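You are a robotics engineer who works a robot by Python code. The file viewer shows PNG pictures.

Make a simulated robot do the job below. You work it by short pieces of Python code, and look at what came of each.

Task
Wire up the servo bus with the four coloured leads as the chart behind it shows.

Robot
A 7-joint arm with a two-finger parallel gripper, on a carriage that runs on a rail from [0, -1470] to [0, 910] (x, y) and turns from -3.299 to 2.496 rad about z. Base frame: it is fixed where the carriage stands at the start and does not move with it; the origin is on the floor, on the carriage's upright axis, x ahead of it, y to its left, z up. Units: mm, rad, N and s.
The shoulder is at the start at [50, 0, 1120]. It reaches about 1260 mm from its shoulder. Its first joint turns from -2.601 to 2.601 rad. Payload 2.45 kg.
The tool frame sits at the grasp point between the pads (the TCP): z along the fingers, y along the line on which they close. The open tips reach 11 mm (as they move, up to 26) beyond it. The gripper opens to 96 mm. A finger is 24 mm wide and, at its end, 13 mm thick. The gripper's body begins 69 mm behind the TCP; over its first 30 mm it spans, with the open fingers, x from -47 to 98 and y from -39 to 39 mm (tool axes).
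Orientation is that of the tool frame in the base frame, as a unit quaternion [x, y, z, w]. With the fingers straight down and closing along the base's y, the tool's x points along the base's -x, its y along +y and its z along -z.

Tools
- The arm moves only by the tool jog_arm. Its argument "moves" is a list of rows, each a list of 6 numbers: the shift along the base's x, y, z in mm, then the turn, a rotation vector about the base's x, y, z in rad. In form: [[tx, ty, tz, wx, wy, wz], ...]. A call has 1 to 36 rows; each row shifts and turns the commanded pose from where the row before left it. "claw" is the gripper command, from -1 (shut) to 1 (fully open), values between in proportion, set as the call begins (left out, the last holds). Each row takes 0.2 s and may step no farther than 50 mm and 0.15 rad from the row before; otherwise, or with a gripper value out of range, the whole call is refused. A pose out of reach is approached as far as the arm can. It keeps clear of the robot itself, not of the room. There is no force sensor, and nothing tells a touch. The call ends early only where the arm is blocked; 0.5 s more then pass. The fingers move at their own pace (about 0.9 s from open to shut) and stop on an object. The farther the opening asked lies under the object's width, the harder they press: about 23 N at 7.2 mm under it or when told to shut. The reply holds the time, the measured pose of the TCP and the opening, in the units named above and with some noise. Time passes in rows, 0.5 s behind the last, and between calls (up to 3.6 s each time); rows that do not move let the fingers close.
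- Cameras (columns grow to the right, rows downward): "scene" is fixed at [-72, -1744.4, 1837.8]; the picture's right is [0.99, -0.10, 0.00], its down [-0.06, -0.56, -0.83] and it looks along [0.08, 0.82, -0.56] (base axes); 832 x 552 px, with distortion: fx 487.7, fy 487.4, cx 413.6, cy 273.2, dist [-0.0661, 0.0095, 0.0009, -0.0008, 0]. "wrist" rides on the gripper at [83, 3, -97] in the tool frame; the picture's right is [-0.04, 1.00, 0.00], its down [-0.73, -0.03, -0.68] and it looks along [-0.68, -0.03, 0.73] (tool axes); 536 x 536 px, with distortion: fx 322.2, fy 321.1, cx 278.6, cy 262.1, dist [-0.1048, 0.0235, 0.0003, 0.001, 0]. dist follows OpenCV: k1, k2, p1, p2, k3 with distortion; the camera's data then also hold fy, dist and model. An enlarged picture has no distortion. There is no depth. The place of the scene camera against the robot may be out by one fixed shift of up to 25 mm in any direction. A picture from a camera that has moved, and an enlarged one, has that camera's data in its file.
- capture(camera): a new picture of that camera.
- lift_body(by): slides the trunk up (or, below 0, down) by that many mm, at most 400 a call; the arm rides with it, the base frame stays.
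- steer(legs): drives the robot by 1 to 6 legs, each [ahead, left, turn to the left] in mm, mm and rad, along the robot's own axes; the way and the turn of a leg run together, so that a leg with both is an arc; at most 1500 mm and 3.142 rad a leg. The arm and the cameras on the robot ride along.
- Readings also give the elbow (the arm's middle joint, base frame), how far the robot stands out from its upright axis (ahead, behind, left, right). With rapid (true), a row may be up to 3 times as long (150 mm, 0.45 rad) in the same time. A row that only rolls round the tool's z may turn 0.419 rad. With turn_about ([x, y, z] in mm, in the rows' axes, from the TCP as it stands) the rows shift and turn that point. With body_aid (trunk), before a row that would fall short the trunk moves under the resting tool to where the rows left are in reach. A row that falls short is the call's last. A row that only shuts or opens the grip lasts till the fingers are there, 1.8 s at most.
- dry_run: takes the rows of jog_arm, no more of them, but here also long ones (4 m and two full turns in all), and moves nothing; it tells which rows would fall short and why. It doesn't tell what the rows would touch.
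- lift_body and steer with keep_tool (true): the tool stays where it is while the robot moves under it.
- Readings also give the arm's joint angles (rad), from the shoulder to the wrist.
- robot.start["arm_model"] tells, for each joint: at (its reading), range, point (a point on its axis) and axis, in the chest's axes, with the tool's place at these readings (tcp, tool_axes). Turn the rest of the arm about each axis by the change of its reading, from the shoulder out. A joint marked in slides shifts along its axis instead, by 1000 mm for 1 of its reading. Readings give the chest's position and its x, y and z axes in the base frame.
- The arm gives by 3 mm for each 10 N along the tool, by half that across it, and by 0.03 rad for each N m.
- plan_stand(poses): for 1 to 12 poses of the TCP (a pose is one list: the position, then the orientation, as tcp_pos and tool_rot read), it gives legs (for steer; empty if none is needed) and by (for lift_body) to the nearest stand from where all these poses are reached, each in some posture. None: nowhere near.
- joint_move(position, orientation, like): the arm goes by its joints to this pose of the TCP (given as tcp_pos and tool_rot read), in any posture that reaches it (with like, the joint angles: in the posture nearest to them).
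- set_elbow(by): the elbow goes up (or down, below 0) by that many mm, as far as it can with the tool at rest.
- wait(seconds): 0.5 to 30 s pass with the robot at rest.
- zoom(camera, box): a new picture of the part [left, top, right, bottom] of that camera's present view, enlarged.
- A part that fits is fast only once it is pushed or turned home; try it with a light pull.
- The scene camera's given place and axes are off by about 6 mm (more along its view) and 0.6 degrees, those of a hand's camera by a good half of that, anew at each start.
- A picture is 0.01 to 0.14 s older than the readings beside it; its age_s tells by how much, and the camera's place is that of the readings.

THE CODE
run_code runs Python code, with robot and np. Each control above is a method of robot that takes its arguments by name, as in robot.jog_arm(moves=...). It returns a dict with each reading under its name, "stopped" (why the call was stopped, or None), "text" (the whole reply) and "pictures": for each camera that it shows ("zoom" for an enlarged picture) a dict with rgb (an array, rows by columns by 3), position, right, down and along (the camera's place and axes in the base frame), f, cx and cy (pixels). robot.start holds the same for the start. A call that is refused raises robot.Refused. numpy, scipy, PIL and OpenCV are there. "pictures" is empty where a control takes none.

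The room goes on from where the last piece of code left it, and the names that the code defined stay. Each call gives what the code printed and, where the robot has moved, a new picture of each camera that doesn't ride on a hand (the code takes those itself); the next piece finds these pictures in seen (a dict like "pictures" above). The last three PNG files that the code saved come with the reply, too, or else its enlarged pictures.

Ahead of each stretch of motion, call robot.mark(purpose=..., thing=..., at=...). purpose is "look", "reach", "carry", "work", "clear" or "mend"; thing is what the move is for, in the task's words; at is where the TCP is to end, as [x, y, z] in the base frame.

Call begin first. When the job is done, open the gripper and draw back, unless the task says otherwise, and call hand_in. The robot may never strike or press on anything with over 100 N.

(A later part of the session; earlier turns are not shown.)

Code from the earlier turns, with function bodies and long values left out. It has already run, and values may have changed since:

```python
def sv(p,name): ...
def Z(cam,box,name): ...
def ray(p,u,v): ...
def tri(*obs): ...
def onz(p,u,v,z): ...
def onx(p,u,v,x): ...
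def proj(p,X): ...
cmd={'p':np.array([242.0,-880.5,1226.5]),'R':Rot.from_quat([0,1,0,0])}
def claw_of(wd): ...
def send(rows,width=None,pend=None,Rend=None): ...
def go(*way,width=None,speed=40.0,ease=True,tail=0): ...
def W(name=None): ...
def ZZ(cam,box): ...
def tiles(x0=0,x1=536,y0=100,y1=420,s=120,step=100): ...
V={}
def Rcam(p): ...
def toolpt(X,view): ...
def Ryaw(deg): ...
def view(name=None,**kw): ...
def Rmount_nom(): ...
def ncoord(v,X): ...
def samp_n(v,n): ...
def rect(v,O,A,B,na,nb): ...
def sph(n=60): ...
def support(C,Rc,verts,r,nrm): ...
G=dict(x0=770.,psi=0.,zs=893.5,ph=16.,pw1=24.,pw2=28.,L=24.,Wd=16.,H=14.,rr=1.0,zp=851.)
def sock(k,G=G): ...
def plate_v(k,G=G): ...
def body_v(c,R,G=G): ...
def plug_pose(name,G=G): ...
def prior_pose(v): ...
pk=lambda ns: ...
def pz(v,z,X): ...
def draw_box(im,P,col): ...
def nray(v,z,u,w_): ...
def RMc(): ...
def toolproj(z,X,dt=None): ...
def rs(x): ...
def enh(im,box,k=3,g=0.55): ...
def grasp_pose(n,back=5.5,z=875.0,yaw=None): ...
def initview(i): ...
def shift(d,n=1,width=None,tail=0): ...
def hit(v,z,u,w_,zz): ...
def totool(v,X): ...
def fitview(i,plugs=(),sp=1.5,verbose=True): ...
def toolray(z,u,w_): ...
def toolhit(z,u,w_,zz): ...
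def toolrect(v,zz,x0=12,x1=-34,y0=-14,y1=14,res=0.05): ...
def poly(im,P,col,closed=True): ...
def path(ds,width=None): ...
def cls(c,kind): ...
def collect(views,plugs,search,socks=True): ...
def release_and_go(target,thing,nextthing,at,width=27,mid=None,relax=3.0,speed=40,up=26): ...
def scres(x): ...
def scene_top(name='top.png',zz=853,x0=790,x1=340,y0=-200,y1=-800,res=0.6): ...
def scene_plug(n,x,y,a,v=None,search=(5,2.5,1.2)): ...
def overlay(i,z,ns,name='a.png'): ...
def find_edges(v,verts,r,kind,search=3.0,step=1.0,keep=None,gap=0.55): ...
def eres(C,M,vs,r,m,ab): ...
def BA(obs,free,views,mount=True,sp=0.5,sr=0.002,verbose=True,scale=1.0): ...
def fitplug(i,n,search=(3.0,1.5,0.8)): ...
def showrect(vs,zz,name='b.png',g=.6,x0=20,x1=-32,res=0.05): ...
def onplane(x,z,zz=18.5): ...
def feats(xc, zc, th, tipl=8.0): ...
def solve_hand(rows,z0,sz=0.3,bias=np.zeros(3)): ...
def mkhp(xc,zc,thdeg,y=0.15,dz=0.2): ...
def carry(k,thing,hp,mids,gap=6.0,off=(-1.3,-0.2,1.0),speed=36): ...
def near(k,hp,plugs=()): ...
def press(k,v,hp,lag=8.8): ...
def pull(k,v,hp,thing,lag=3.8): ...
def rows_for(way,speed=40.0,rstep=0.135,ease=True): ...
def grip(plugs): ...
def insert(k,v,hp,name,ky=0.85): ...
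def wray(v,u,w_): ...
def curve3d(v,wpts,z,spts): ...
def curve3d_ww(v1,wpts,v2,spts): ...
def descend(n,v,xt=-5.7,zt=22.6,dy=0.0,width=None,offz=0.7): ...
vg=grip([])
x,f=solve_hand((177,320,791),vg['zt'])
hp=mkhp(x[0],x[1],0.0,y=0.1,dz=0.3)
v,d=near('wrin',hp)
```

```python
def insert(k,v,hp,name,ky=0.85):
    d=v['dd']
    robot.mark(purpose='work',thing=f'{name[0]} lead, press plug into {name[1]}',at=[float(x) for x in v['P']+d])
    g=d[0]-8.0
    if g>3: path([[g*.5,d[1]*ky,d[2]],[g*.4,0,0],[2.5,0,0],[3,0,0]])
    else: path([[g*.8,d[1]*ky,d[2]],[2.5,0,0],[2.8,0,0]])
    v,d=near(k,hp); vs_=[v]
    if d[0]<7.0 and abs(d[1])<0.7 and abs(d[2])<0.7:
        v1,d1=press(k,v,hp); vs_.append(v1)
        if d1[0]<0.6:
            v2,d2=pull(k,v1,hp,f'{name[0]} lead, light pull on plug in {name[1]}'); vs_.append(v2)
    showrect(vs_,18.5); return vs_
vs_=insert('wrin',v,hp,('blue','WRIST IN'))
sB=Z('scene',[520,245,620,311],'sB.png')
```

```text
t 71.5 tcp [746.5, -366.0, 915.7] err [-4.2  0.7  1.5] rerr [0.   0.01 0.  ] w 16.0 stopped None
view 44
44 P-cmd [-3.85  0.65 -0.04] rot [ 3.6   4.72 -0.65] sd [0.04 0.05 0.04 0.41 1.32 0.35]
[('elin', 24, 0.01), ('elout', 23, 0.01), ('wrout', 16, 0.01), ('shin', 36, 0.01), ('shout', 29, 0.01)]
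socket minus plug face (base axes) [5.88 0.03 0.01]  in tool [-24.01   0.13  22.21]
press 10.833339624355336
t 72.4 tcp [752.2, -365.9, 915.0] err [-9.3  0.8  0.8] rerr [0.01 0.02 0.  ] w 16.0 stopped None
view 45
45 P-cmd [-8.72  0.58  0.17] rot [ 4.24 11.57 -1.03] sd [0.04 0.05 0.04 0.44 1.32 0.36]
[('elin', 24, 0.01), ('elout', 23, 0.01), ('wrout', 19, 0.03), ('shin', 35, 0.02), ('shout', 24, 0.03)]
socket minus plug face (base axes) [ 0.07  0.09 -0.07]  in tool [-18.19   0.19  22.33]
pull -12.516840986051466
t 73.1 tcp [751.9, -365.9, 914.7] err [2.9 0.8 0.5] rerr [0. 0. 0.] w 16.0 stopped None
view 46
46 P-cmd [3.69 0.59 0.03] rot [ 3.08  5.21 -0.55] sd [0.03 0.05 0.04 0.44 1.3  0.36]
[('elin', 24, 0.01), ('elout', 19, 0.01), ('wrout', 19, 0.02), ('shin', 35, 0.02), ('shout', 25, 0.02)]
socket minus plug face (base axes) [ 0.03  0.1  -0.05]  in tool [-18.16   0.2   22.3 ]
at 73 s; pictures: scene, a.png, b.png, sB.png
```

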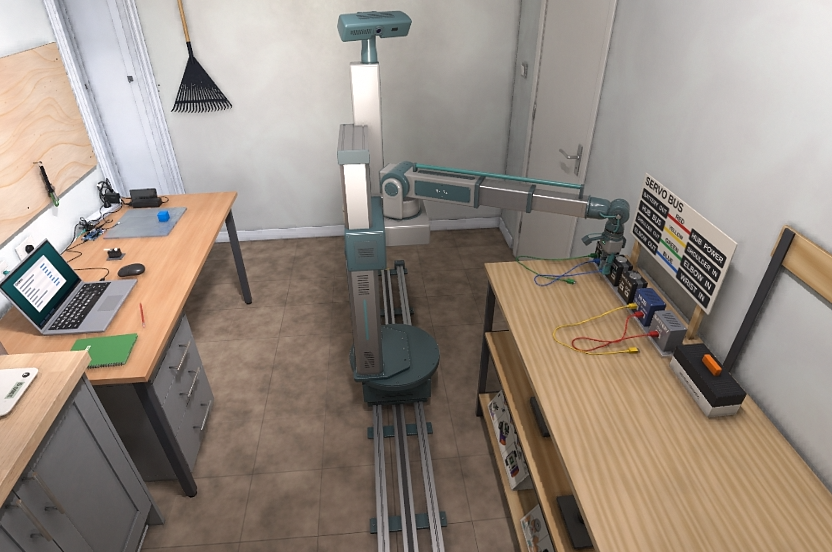

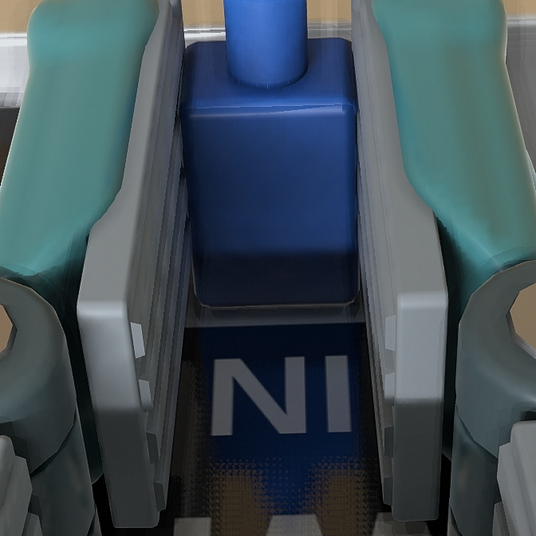

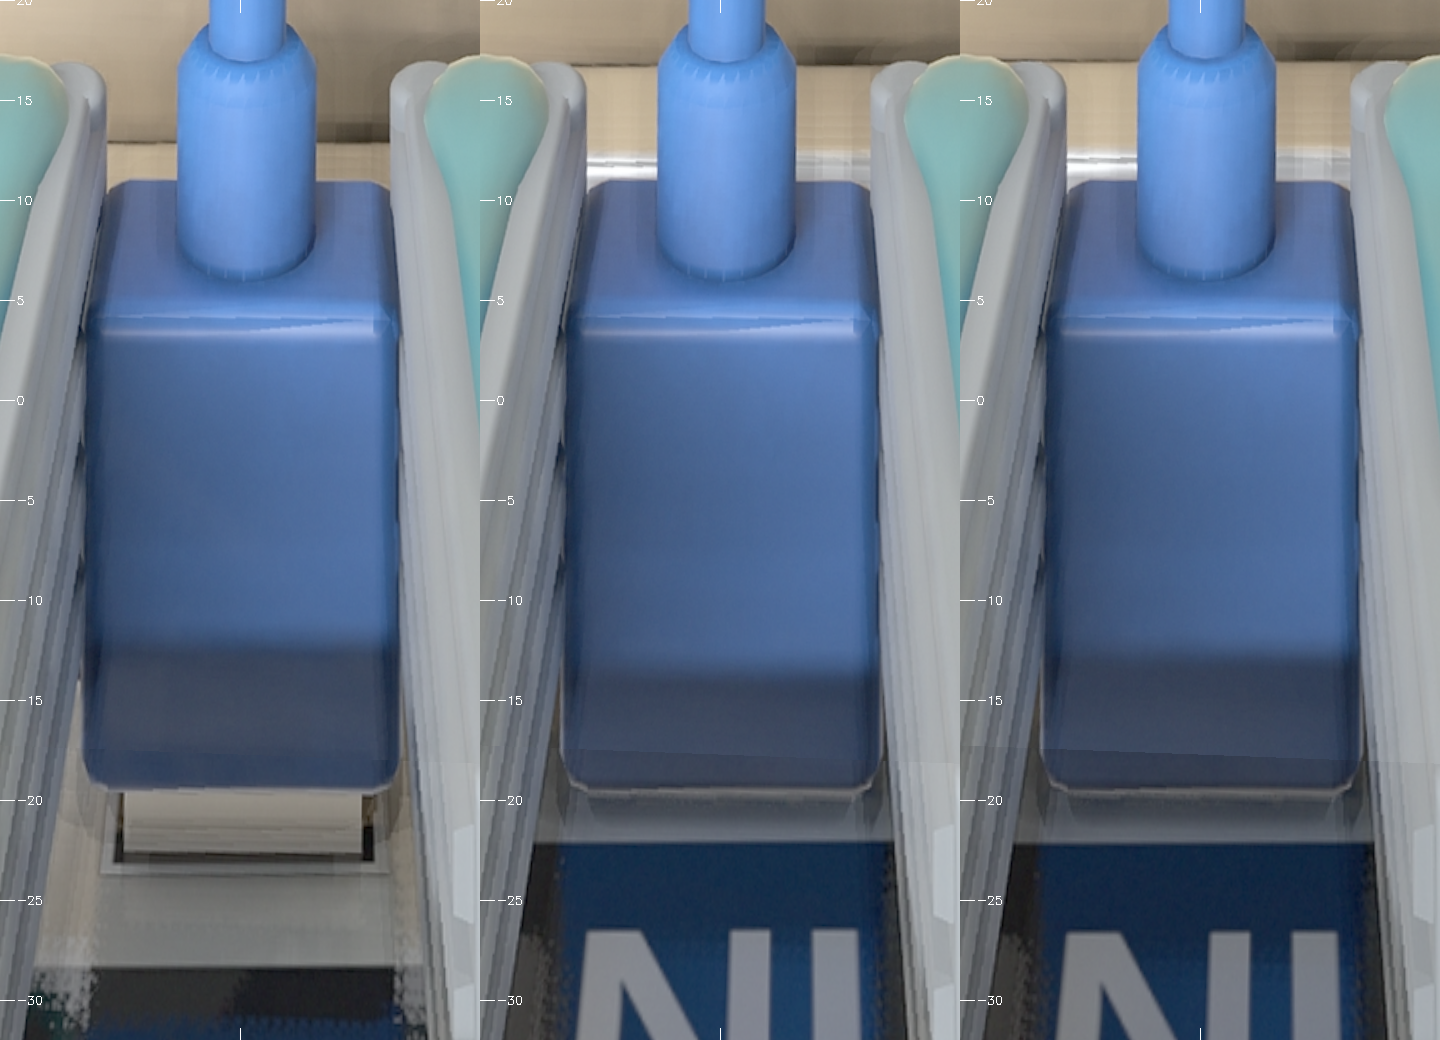

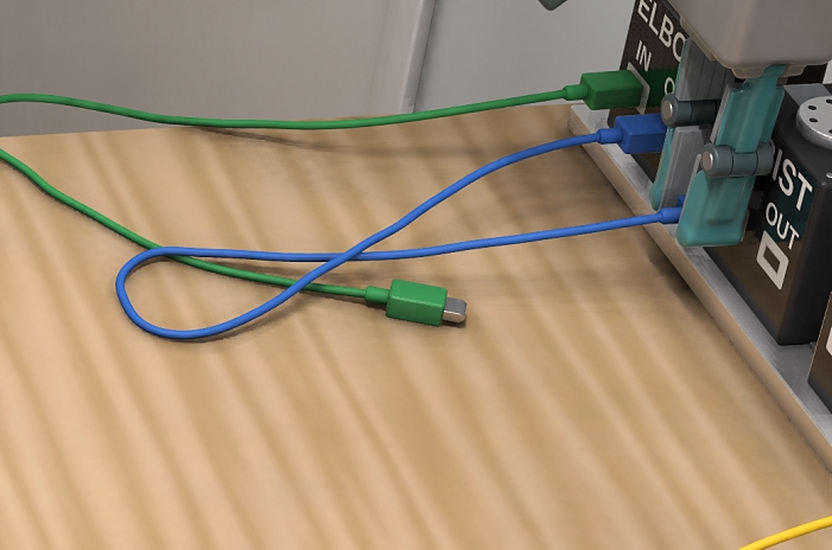

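```python
G['gn_x'],G['gn_y'],G['gn_a']=634.5,-365.,np.radians(-27)
gp=grasp_pose('gn'); lat=np.array([np.sin(np.radians(27)),np.cos(np.radians(27)),0])
tgt=gp[0]-24*lat; tgt[2]=893
r=release_and_go((tgt,gp[1]),'blue lead, plug in WRIST IN','green lead, second plug',gp[0],width=24,mid=[(np.array([680,-395,936.]),Ryaw(-14)),(tgt+[6,-6,22],gp[1])],speed=30,up=27)
v=view('w.png',x0=0,x1=536,y0=0,y1=440); i=len(V)-1
a=ZZ('wrist',[240,130,390,280]); v['z'].append(a)
fitview(i,[])
fitplug(i,'gn',(3.5,2,1,0.6)); print(totool(v,plug_pose('gn')[0]))
overlay(i,a,['gn'])
sC=Z('scene',[520,245,620,311],'sC.png')
```

```text
t 73.8 tcp [751.2, -366.6, 914.4] err [-0.8  0.1  0.2] rerr [ 0. -0.  0.] w 24.1 stopped None
t 75.9 tcp [618.8, -383.0, 894.1] err [0.1 0.9 1.1] rerr [ 0. -0. -0.] w 24.1 stopped None
view 47
47 P-cmd [0.53 1.63 1.07] rot [ 3.74 -0.56 -0.23] sd [0.19 0.28 0.3  0.91 1.92 1.76]
[('elout', 31, 0.01), ('wrin', 23, 0.03)]
gn [ 633.62 -365.12] -24.310621918093396 17 res 0.1 0.51
[-5.08 21.66 40.78]
at 76 s; pictures: scene, w.png, a.png, sC.png
```

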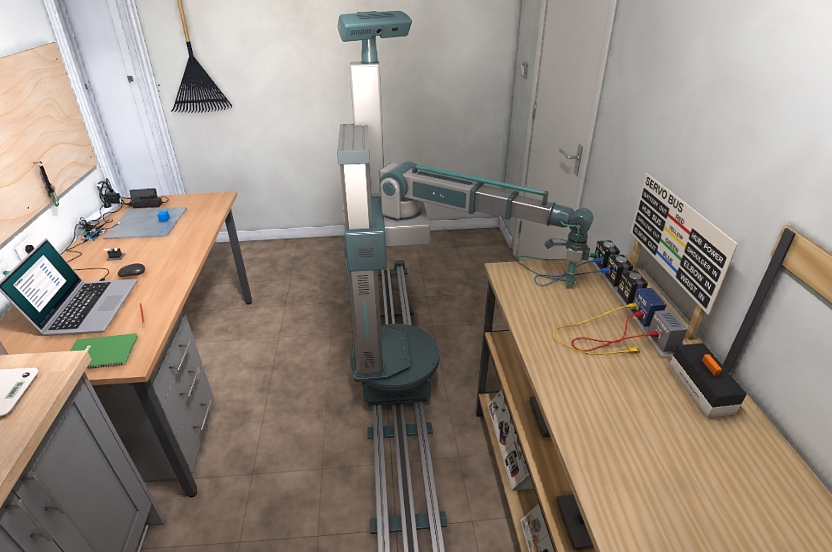

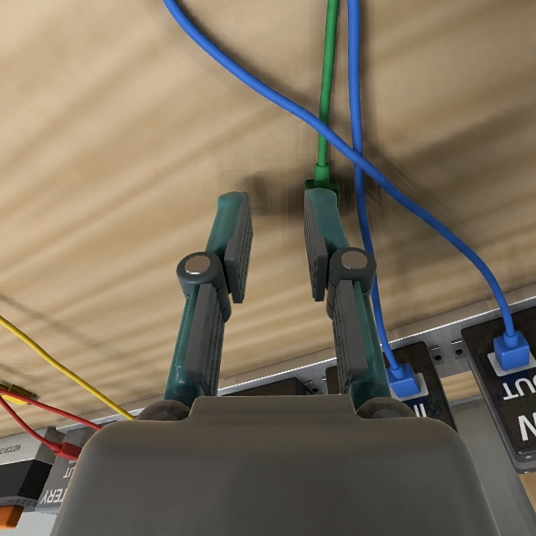

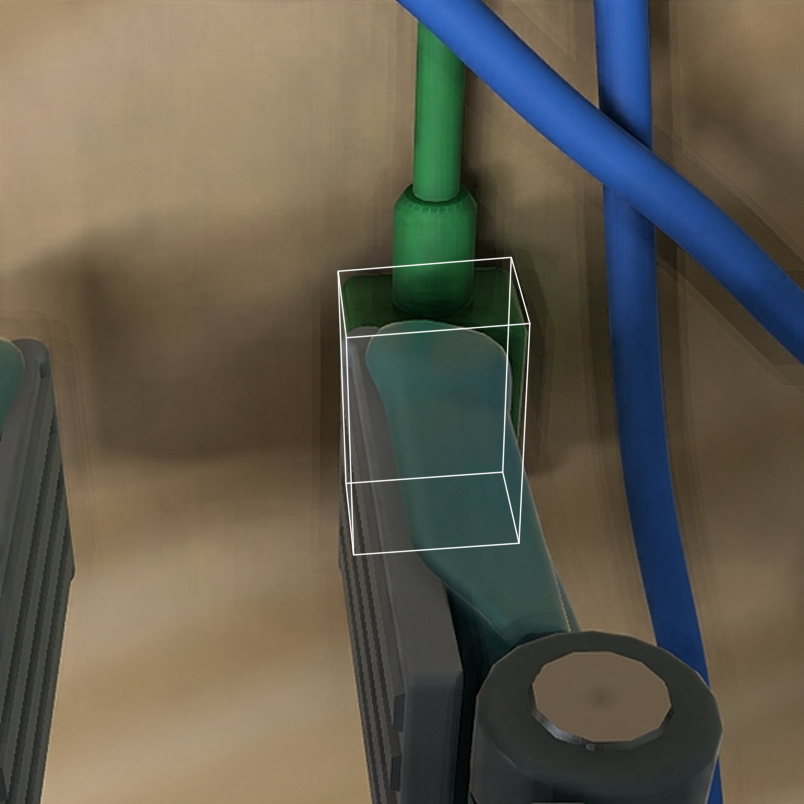

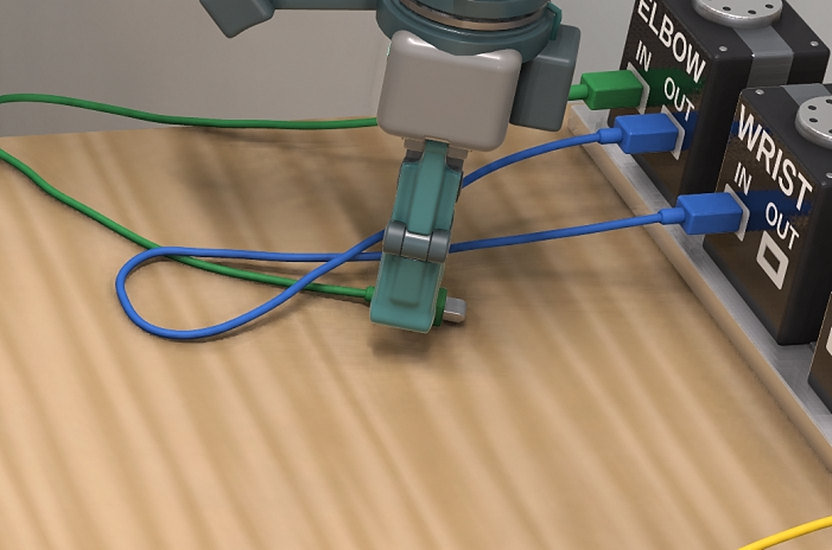

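```python
c,Rp=plug_pose('gn')
X=curve3d(V[47],[(354,50),(356,120),(359,190),(363,220),(369,250),(378,305),(386,345)],sB,[(170,252),(250,256),(340,257),(420,252),(500,241),(580,229),(660,217)])
print(np.hstack([X,Rp.inv().apply(X[:,:3]-c)]))
X=curve3d(V[47],[(250,80),(320,127),(358,158),(410,203),(470,250)],sB,[(210,331),(260,310),(300,285),(345,257),(400,225),(460,185),(530,153)])
print(np.hstack([X,Rp.inv().apply(X[:,:3]-c)]))
```

```text
[[ 576.85 -326.48  856.16    0.22  -67.64   11.84    2.8 ]
 [ 599.79 -335.34  859.75    0.57  -43.09   13.21    6.39]
 [ 626.43 -345.29  866.21    0.24  -14.71   15.1    12.85]
 [ 640.45 -349.    868.96    0.31   -0.41   17.5    15.6 ]
 [ 655.81 -352.12  872.74    0.26   14.87   20.98   19.38]
 [ 687.41 -359.39  881.25    0.15   46.66   27.36   27.89]
 [ 716.08 -364.9   888.31    0.28   75.06   34.15   34.94]]
[[ 567.24 -364.54  857.39    0.34  -60.73  -26.8     4.02]
 [ 594.82 -348.99  861.67    0.01  -42.     -1.28    8.31]
 [ 612.46 -340.44  865.52    0.3   -29.44   13.78   12.15]
 [ 639.79 -327.63  871.52    0.21   -9.81   36.7    18.16]
 [ 674.23 -309.11  878.36    0.09   13.95   67.76   25.  ]]
at 76 s; pictures: none, as the robot has not moved
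```

```python
gp=grasp_pose('gn',back=5.7,yaw=-25.5); t=gp[0]-[0.3,0.6,0]; t[2]=887.8
r=go((cmd['p']+[1,2,-5.2],cmd['R']),(t,gp[1]),speed=10)
v=view('w.png',x0=0,x1=536,y0=60,y1=460); i=len(V)-1
a=ZZ('wrist',[200,130,350,280]); v['z'].append(a)
fitview(i,[])
fitplug(i,'gn',(3,1.5,0.8)); print(totool(v,plug_pose('gn')[0]))
overlay(i,a,['gn'])
sC=Z('scene',[520,245,620,311],'sC.png')
```

```text
t 77.2 tcp [626.7, -362.4, 888.7] err [-1.5  0.9  0.9] rerr [0. 0. 0.] w 24.1 stopped None
view 48
48 P-cmd [ 0.27  0.   -0.81] rot [ 2.84  0.97 -1.52] sd [0.2  0.13 0.27 0.36 1.9  0.65]
[('elin', 14, 0.01), ('elout', 30, 0.02), ('bat', 14, 0.03)]
gn [ 634.01 -365.2 ] -26.024714601053557 38 res 0.03 0.18
[-5.93  0.58 33.61]
at 77 s; pictures: scene, w.png, a.png, sC.png
```

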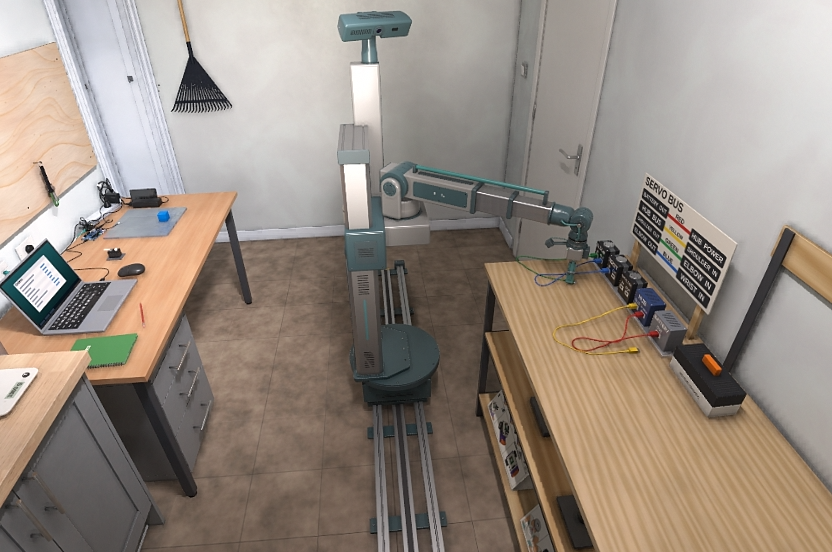

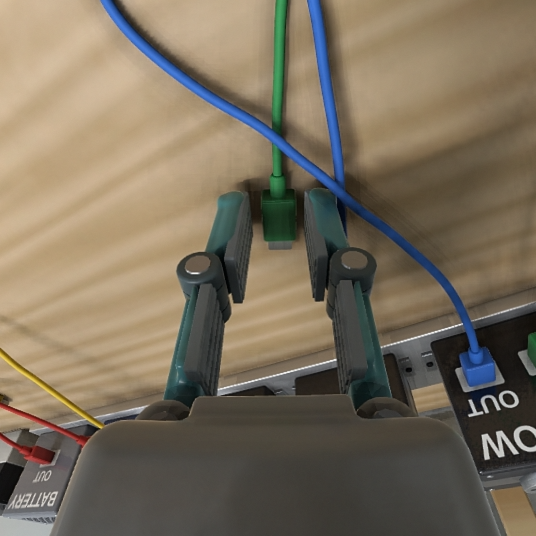

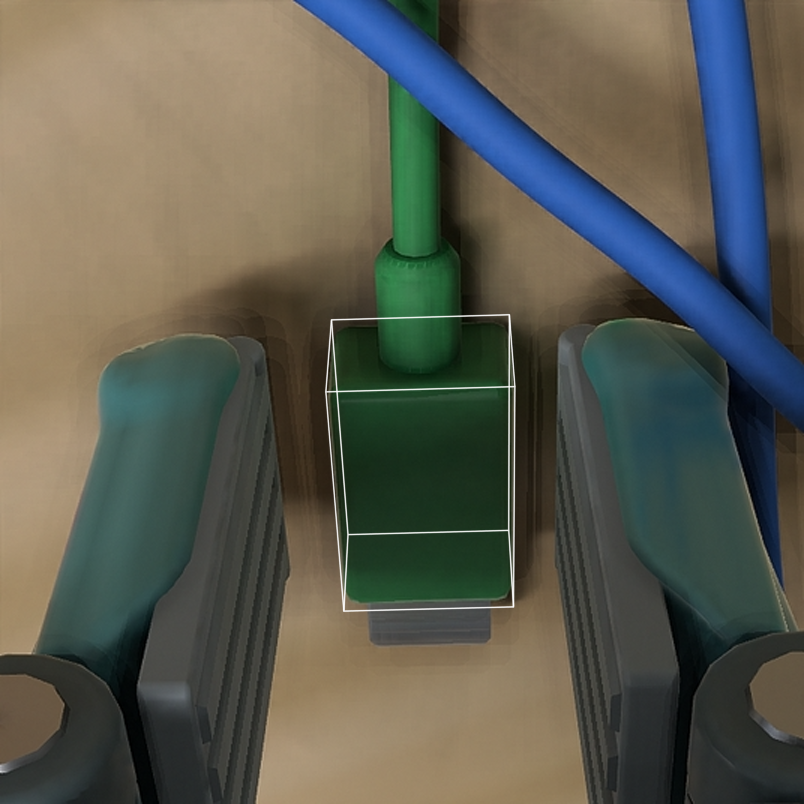

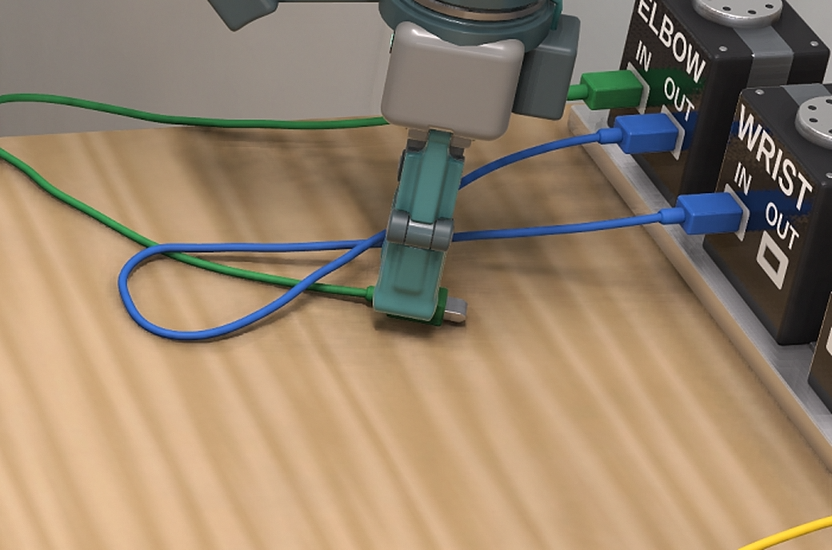

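```python
descend('gn',V[48],offz=0.3)
vg=grip([])
showrect([V[14],vg],18.5)
w_=W('w.png')
```

```text
target [ 628.88 -362.7   875.96] turn -0.4376148113878466
t 77.9 tcp [627.6, -362.7, 876.7] err [-1.1  0.   1. ] rerr [ 0. -0.  0.] w 24.1 stopped None
t 78.8 tcp [627.3, -362.9, 876.6] err [-1.4 -0.2  0.9] rerr [-0. -0. -0.] w 16.5 stopped None
view 49
49 P-cmd [-1.14 -0.43 -0.24] rot [ 0.64  0.48 -0.58] sd [0.33 0.27 0.3  1.5  1.94 1.89]
[('elin', 9, 0.02), ('elout', 31, 0.01)]
plug z in tool 22.064620491733066
at 79 s; pictures: scene, b.png, w.png
```

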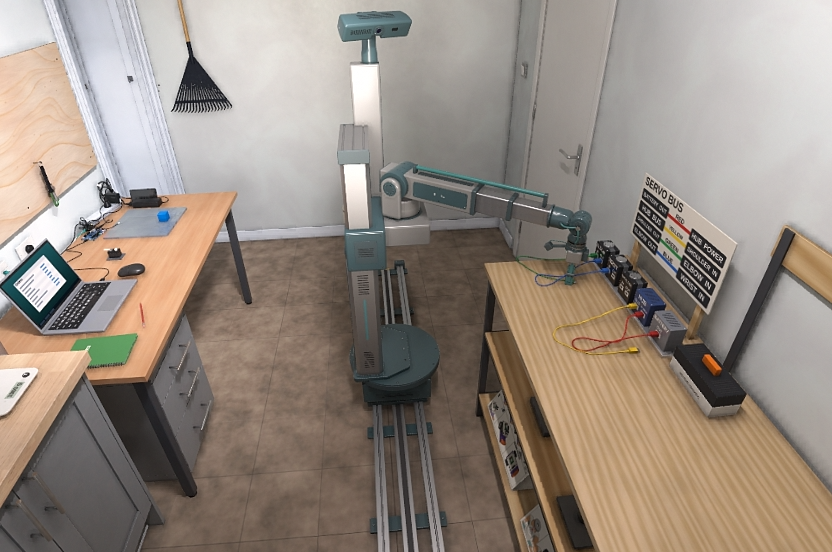

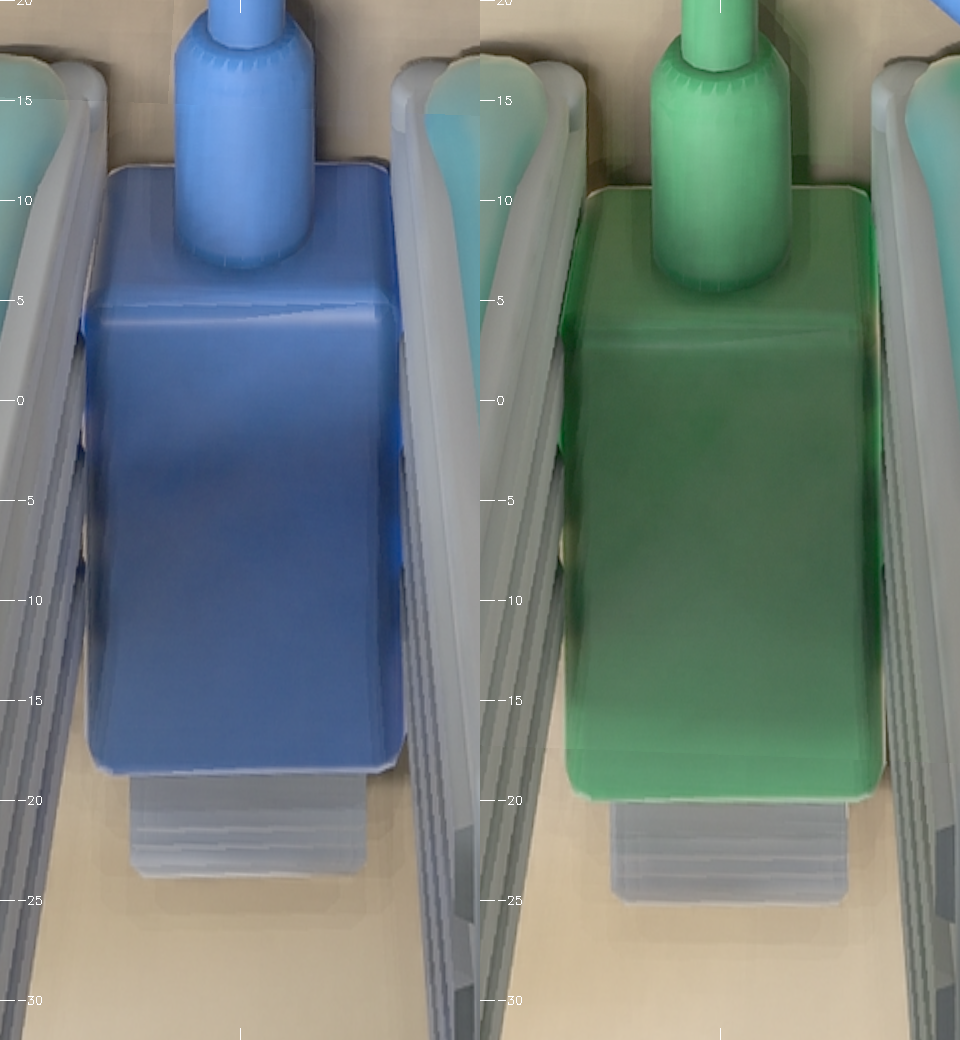

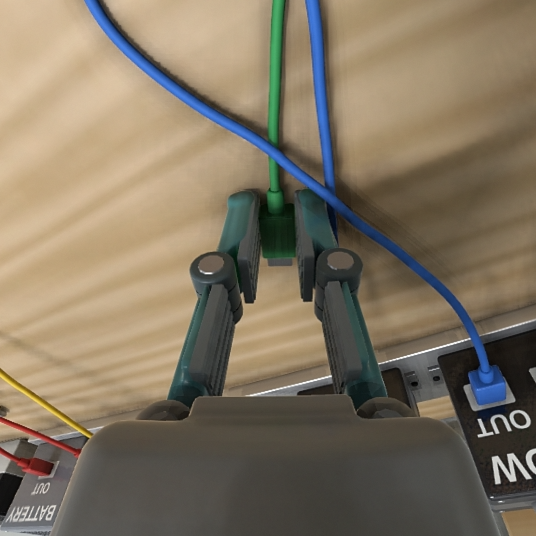

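```python
x,f=solve_hand((185,327,801),vg['zt']); print(x[:2],np.degrees(x[2]),f)
hp=mkhp(x[0],x[1],0.0,y=0.3,dz=0.35)
r=carry('shout','green lead, plug to SHOULDER OUT',hp,[(cmd['p']+[1,-5,6],cmd['R']),([645,-410,886],Ryaw(-28)),([675,-470,900],Ryaw(-20)),([702,-505,914],Ryaw(-4))],speed=28,off=(-1.2,0.2,-0.5))
v,d=near('shout',hp)
showrect([vg,v],18.5)
sv_=scene_top()
```

```text
[-6.54 21.91] -0.5865595152263132 [-0.49  0.17  0.28 -0.52]
t 81.7 tcp [739.4, -507.9, 914.8] err [-0.   1.4  0.2] rerr [ 0. -0. -0.] w 16.5 stopped None
view 50
50 P-cmd [-0.78  1.47 -0.03] rot [ 1.47  0.05 -2.06] sd [0.04 0.05 0.05 0.41 1.41 0.38]
[('wrin', 9, 0.01), ('wrout', 36, 0.01), ('shin', 17, 0.01), ('shout', 16, 0.01), ('bus', 29, 0.01), ('pow', 26, 0.01)]
socket minus plug face (base axes) [13.58 -1.27 -0.47]  in tool [-32.12  -0.94  22.73]
at 82 s; pictures: scene, a.png, b.png, top.png
```

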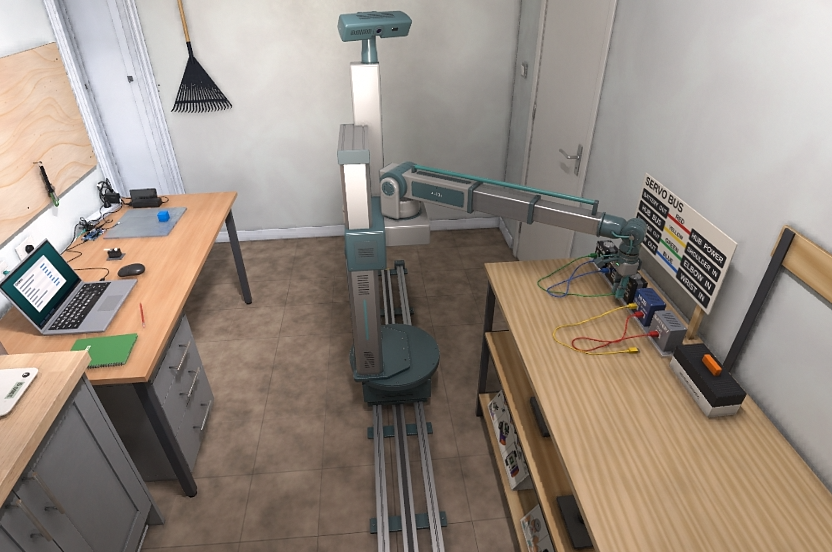

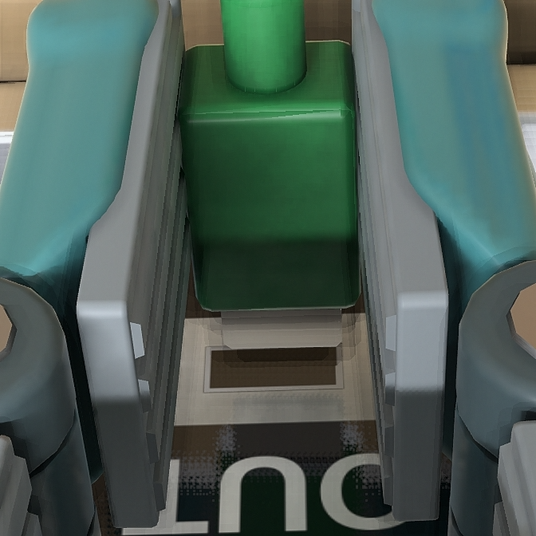

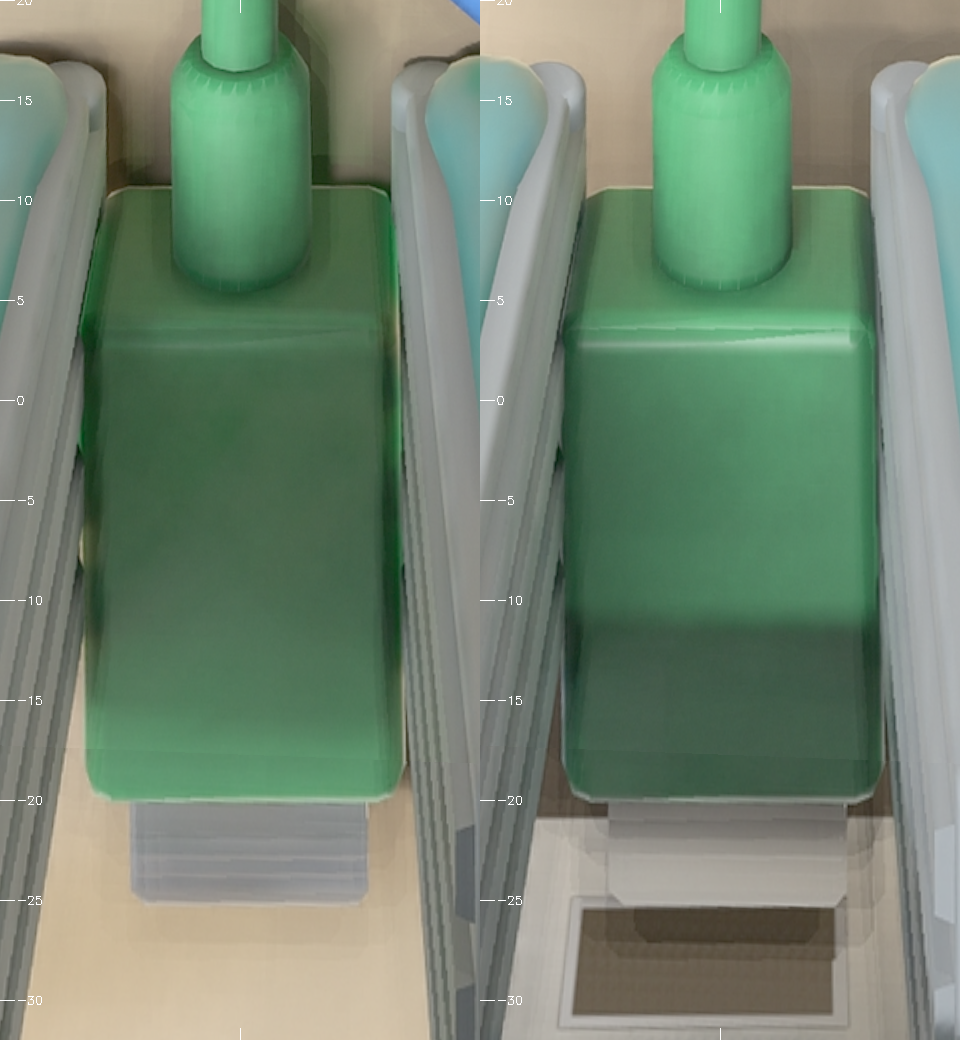

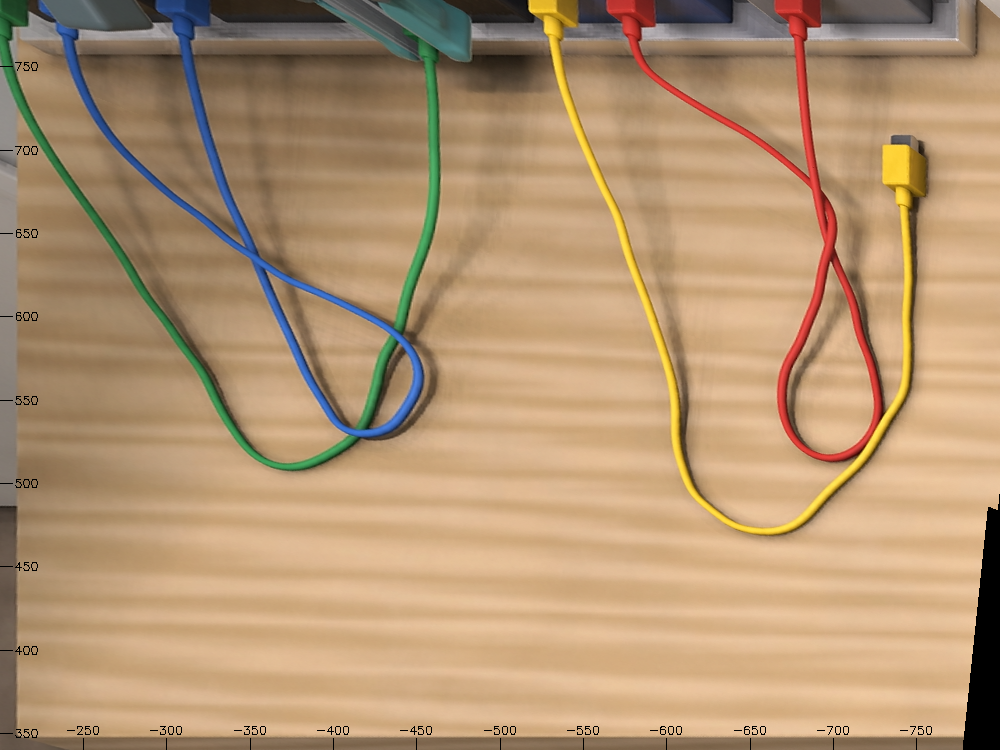

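```python
r=path([[2.7,-1.05,-0.5],[2.7,0,0]])
v,d=near('shout',hp)
showrect([V[50],v],18.5)
```

```text
t 82.5 tcp [744.0, -509.4, 915.3] err [-0.8  1.   1.2] rerr [ 0. -0. -0.] w 16.5 stopped None
view 51
51 P-cmd [-1.27  0.82 -0.06] rot [ 1.7   0.45 -2.26] sd [0.04 0.06 0.04 0.47 1.4  0.43]
[('wrout', 36, 0.01), ('shin', 21, 0.01), ('shout', 11, 0.04), ('bus', 28, 0.01), ('pow', 26, 0.01)]
socket minus plug face (base axes) [8.68 0.43 0.06]  in tool [-27.22   0.75  22.19]
at 82 s; pictures: scene, a.png, b.png
```

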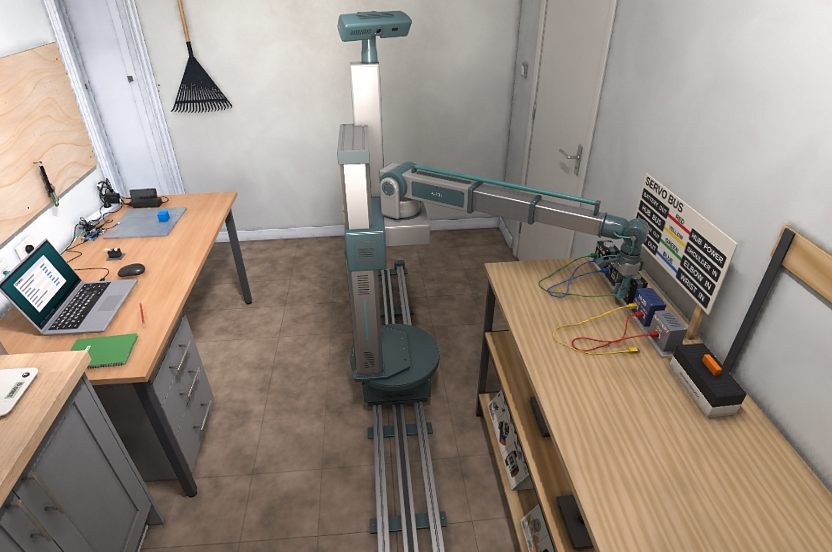

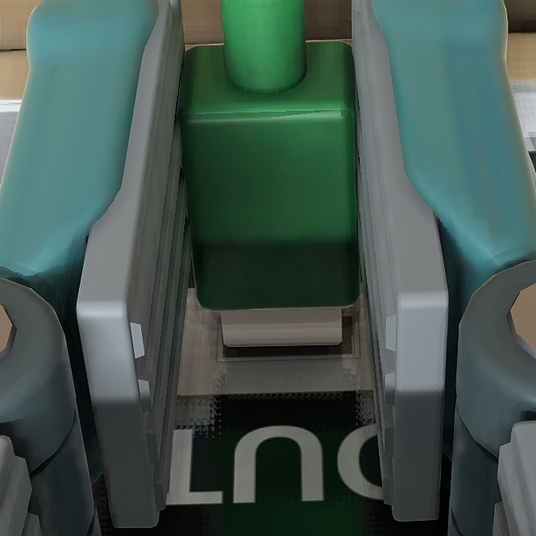

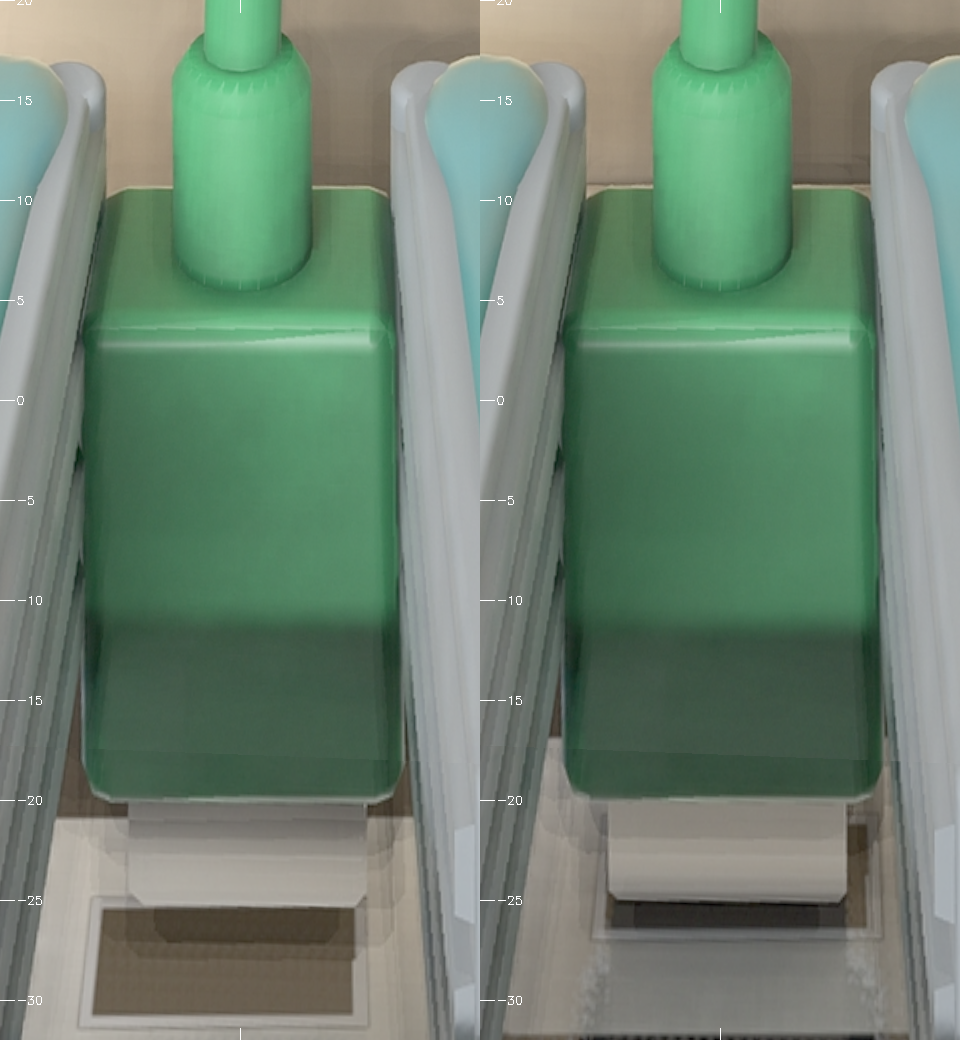

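```python
vs_=insert('shout',v,hp,('green','SHOULDER OUT'))
sB=Z('scene',[545,295,675,381],'sB.png')
```

```text
t 83.4 tcp [746.0, -509.3, 914.2] err [-4.7  0.7  0. ] rerr [ 0.    0.01 -0.  ] w 16.5 stopped None
view 52
52 P-cmd [-3.91  0.73 -0.06] rot [ 1.62  3.67 -3.03] sd [0.04 0.05 0.04 0.48 1.39 0.42]
[('wrout', 35, 0.01), ('shin', 23, 0.01), ('bus', 28, 0.01), ('pow', 26, 0.01)]
socket minus plug face (base axes) [5.54 0.17 0.06]  in tool [-24.08   0.48  22.17]
press 10.433385191228513
t 84.3 tcp [752.2, -508.0, 914.9] err [-8.9  2.   0.7] rerr [ 0.    0.01 -0.  ] w 16.1 stopped None
view 53
53 P-cmd [-8.63  0.82  0.05] rot [ 2.65  8.17 -4.13] sd [0.04 0.05 0.04 0.48 1.36 0.39]
[('wrout', 35, 0.02), ('shin', 20, 0.02), ('bus', 28, 0.01), ('pow', 26, 0.01)]
socket minus plug face (base axes) [-0.07  0.08  0.04]  in tool [-18.47   0.38  22.22]
pull -12.427401408031802
t 85.2 tcp [751.7, -508.0, 914.5] err [3.  2.  0.3] rerr [ 0.   -0.01  0.  ] w 16.1 stopped None
view 54
54 P-cmd [ 3.6   0.87 -0.19] rot [ 1.29 -1.97 -1.96] sd [0.04 0.05 0.04 0.47 1.34 0.4 ]
[('wrout', 35, 0.01), ('shin', 21, 0.01), ('bus', 28, 0.01), ('pow', 26, 0.02)]
socket minus plug face (base axes) [-0.1   0.02  0.09]  in tool [-18.44   0.32  22.17]
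at 85 s; pictures: scene, a.png, b.png, sB.png
```

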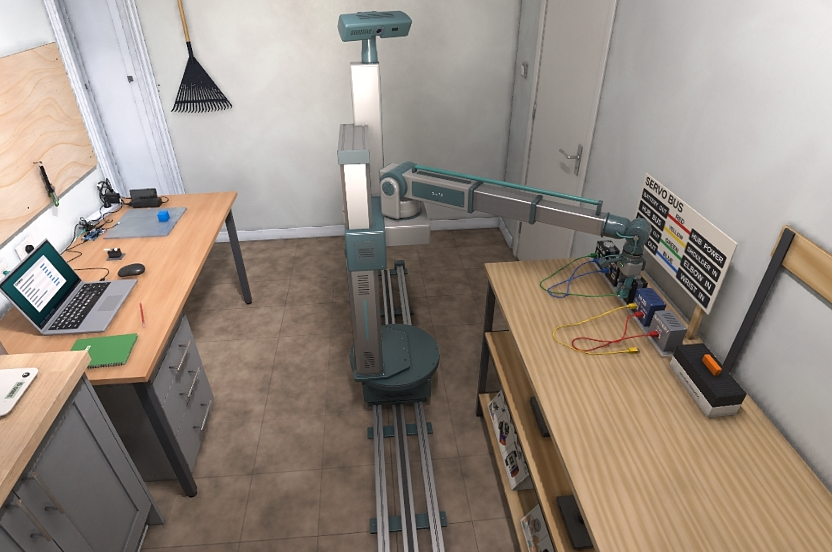

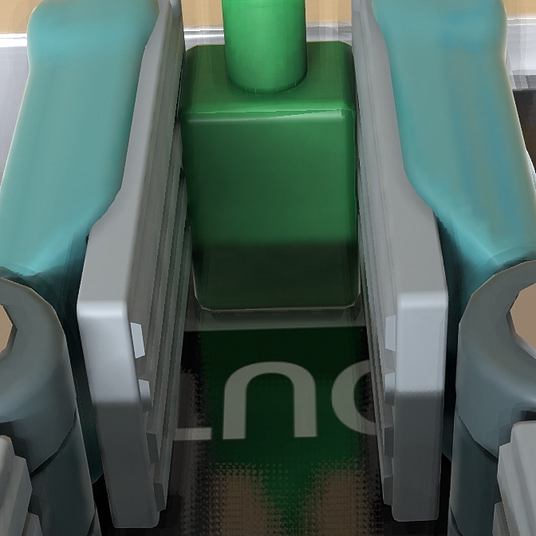

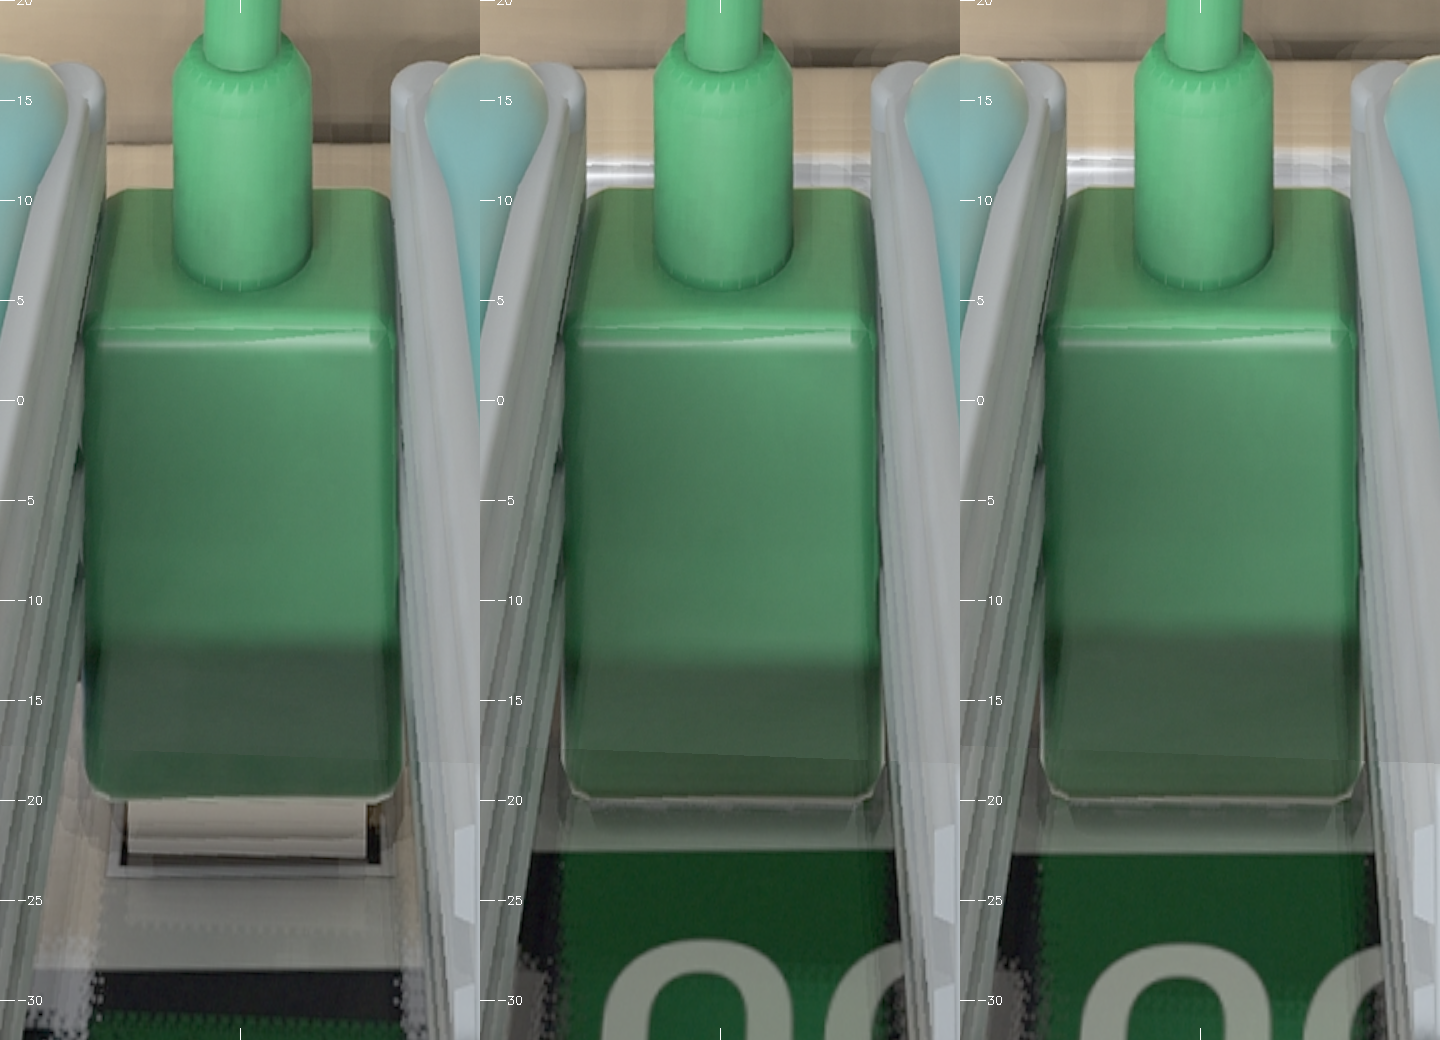

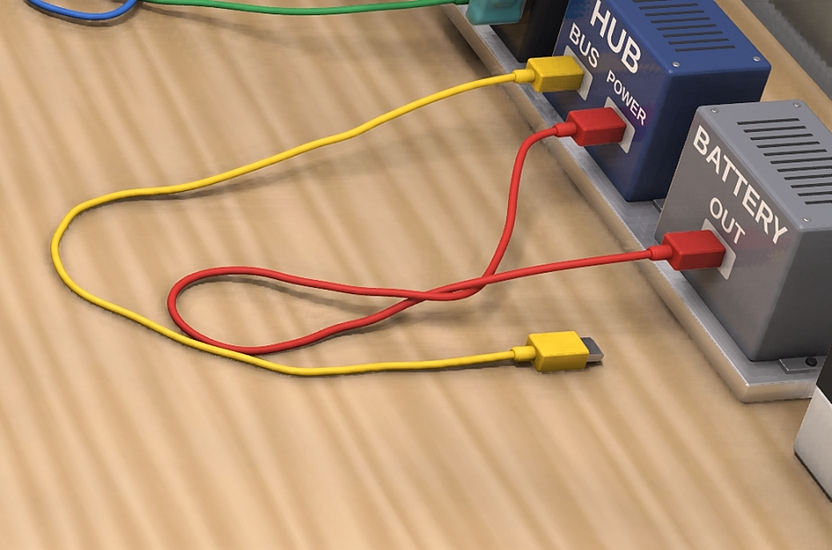

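```python
G['yn_x'],G['yn_y'],G['yn_a']=689.5,-741.3,np.radians(1)
gp=grasp_pose('yn'); t=gp[0].copy(); t[2]=893; t[1]-=0.5
r=release_and_go((t,gp[1]),'green lead, plug in SHOULDER OUT','yellow lead, second plug',gp[0],width=24,mid=[(np.array([720,-560,945.]),Ryaw(0)),(np.array([690,-725,940.]),Ryaw(0)),(np.array([684,-753,915.]),gp[1]),(np.array([684,-752,898.]),gp[1])],speed=34,up=27)
v=view('w.png',x0=0,x1=536,y0=60,y1=460); i=len(V)-1
a=ZZ('wrist',[200,130,350,280]); v['z'].append(a)
fitview(i,[])
fitplug(i,'yn',(3,1.5,0.8)); print(totool(v,plug_pose('yn')[0]))
overlay(i,a,['yn'])
sC=Z('scene',[545,295,675,381],'sC.png')
```

```text
t 86.0 tcp [750.3, -510.7, 915.2] err [-1.4 -0.7  1. ] rerr [ 0.  0. -0.] w 24.2 stopped None
t 88.8 tcp [680.2, -743.5, 894.3] err [-3.8 -1.6  1.3] rerr [ 0.  0. -0.] w 24.2 stopped None
view 55
55 P-cmd [-2.95 -0.52  0.91] rot [ 0.96 -0.23 -0.13] sd [0.21 0.12 0.19 0.78 1.82 1.35]
[('bus', 18, 0.02), ('pow', 29, 0.02), ('bat', 20, 0.01)]
yn [ 688.88 -742.01] 0.25937398624727337 36 res 0.02 0.55
[-7.83  0.23 40.55]
at 89 s; pictures: scene, w.png, a.png, sC.png
```

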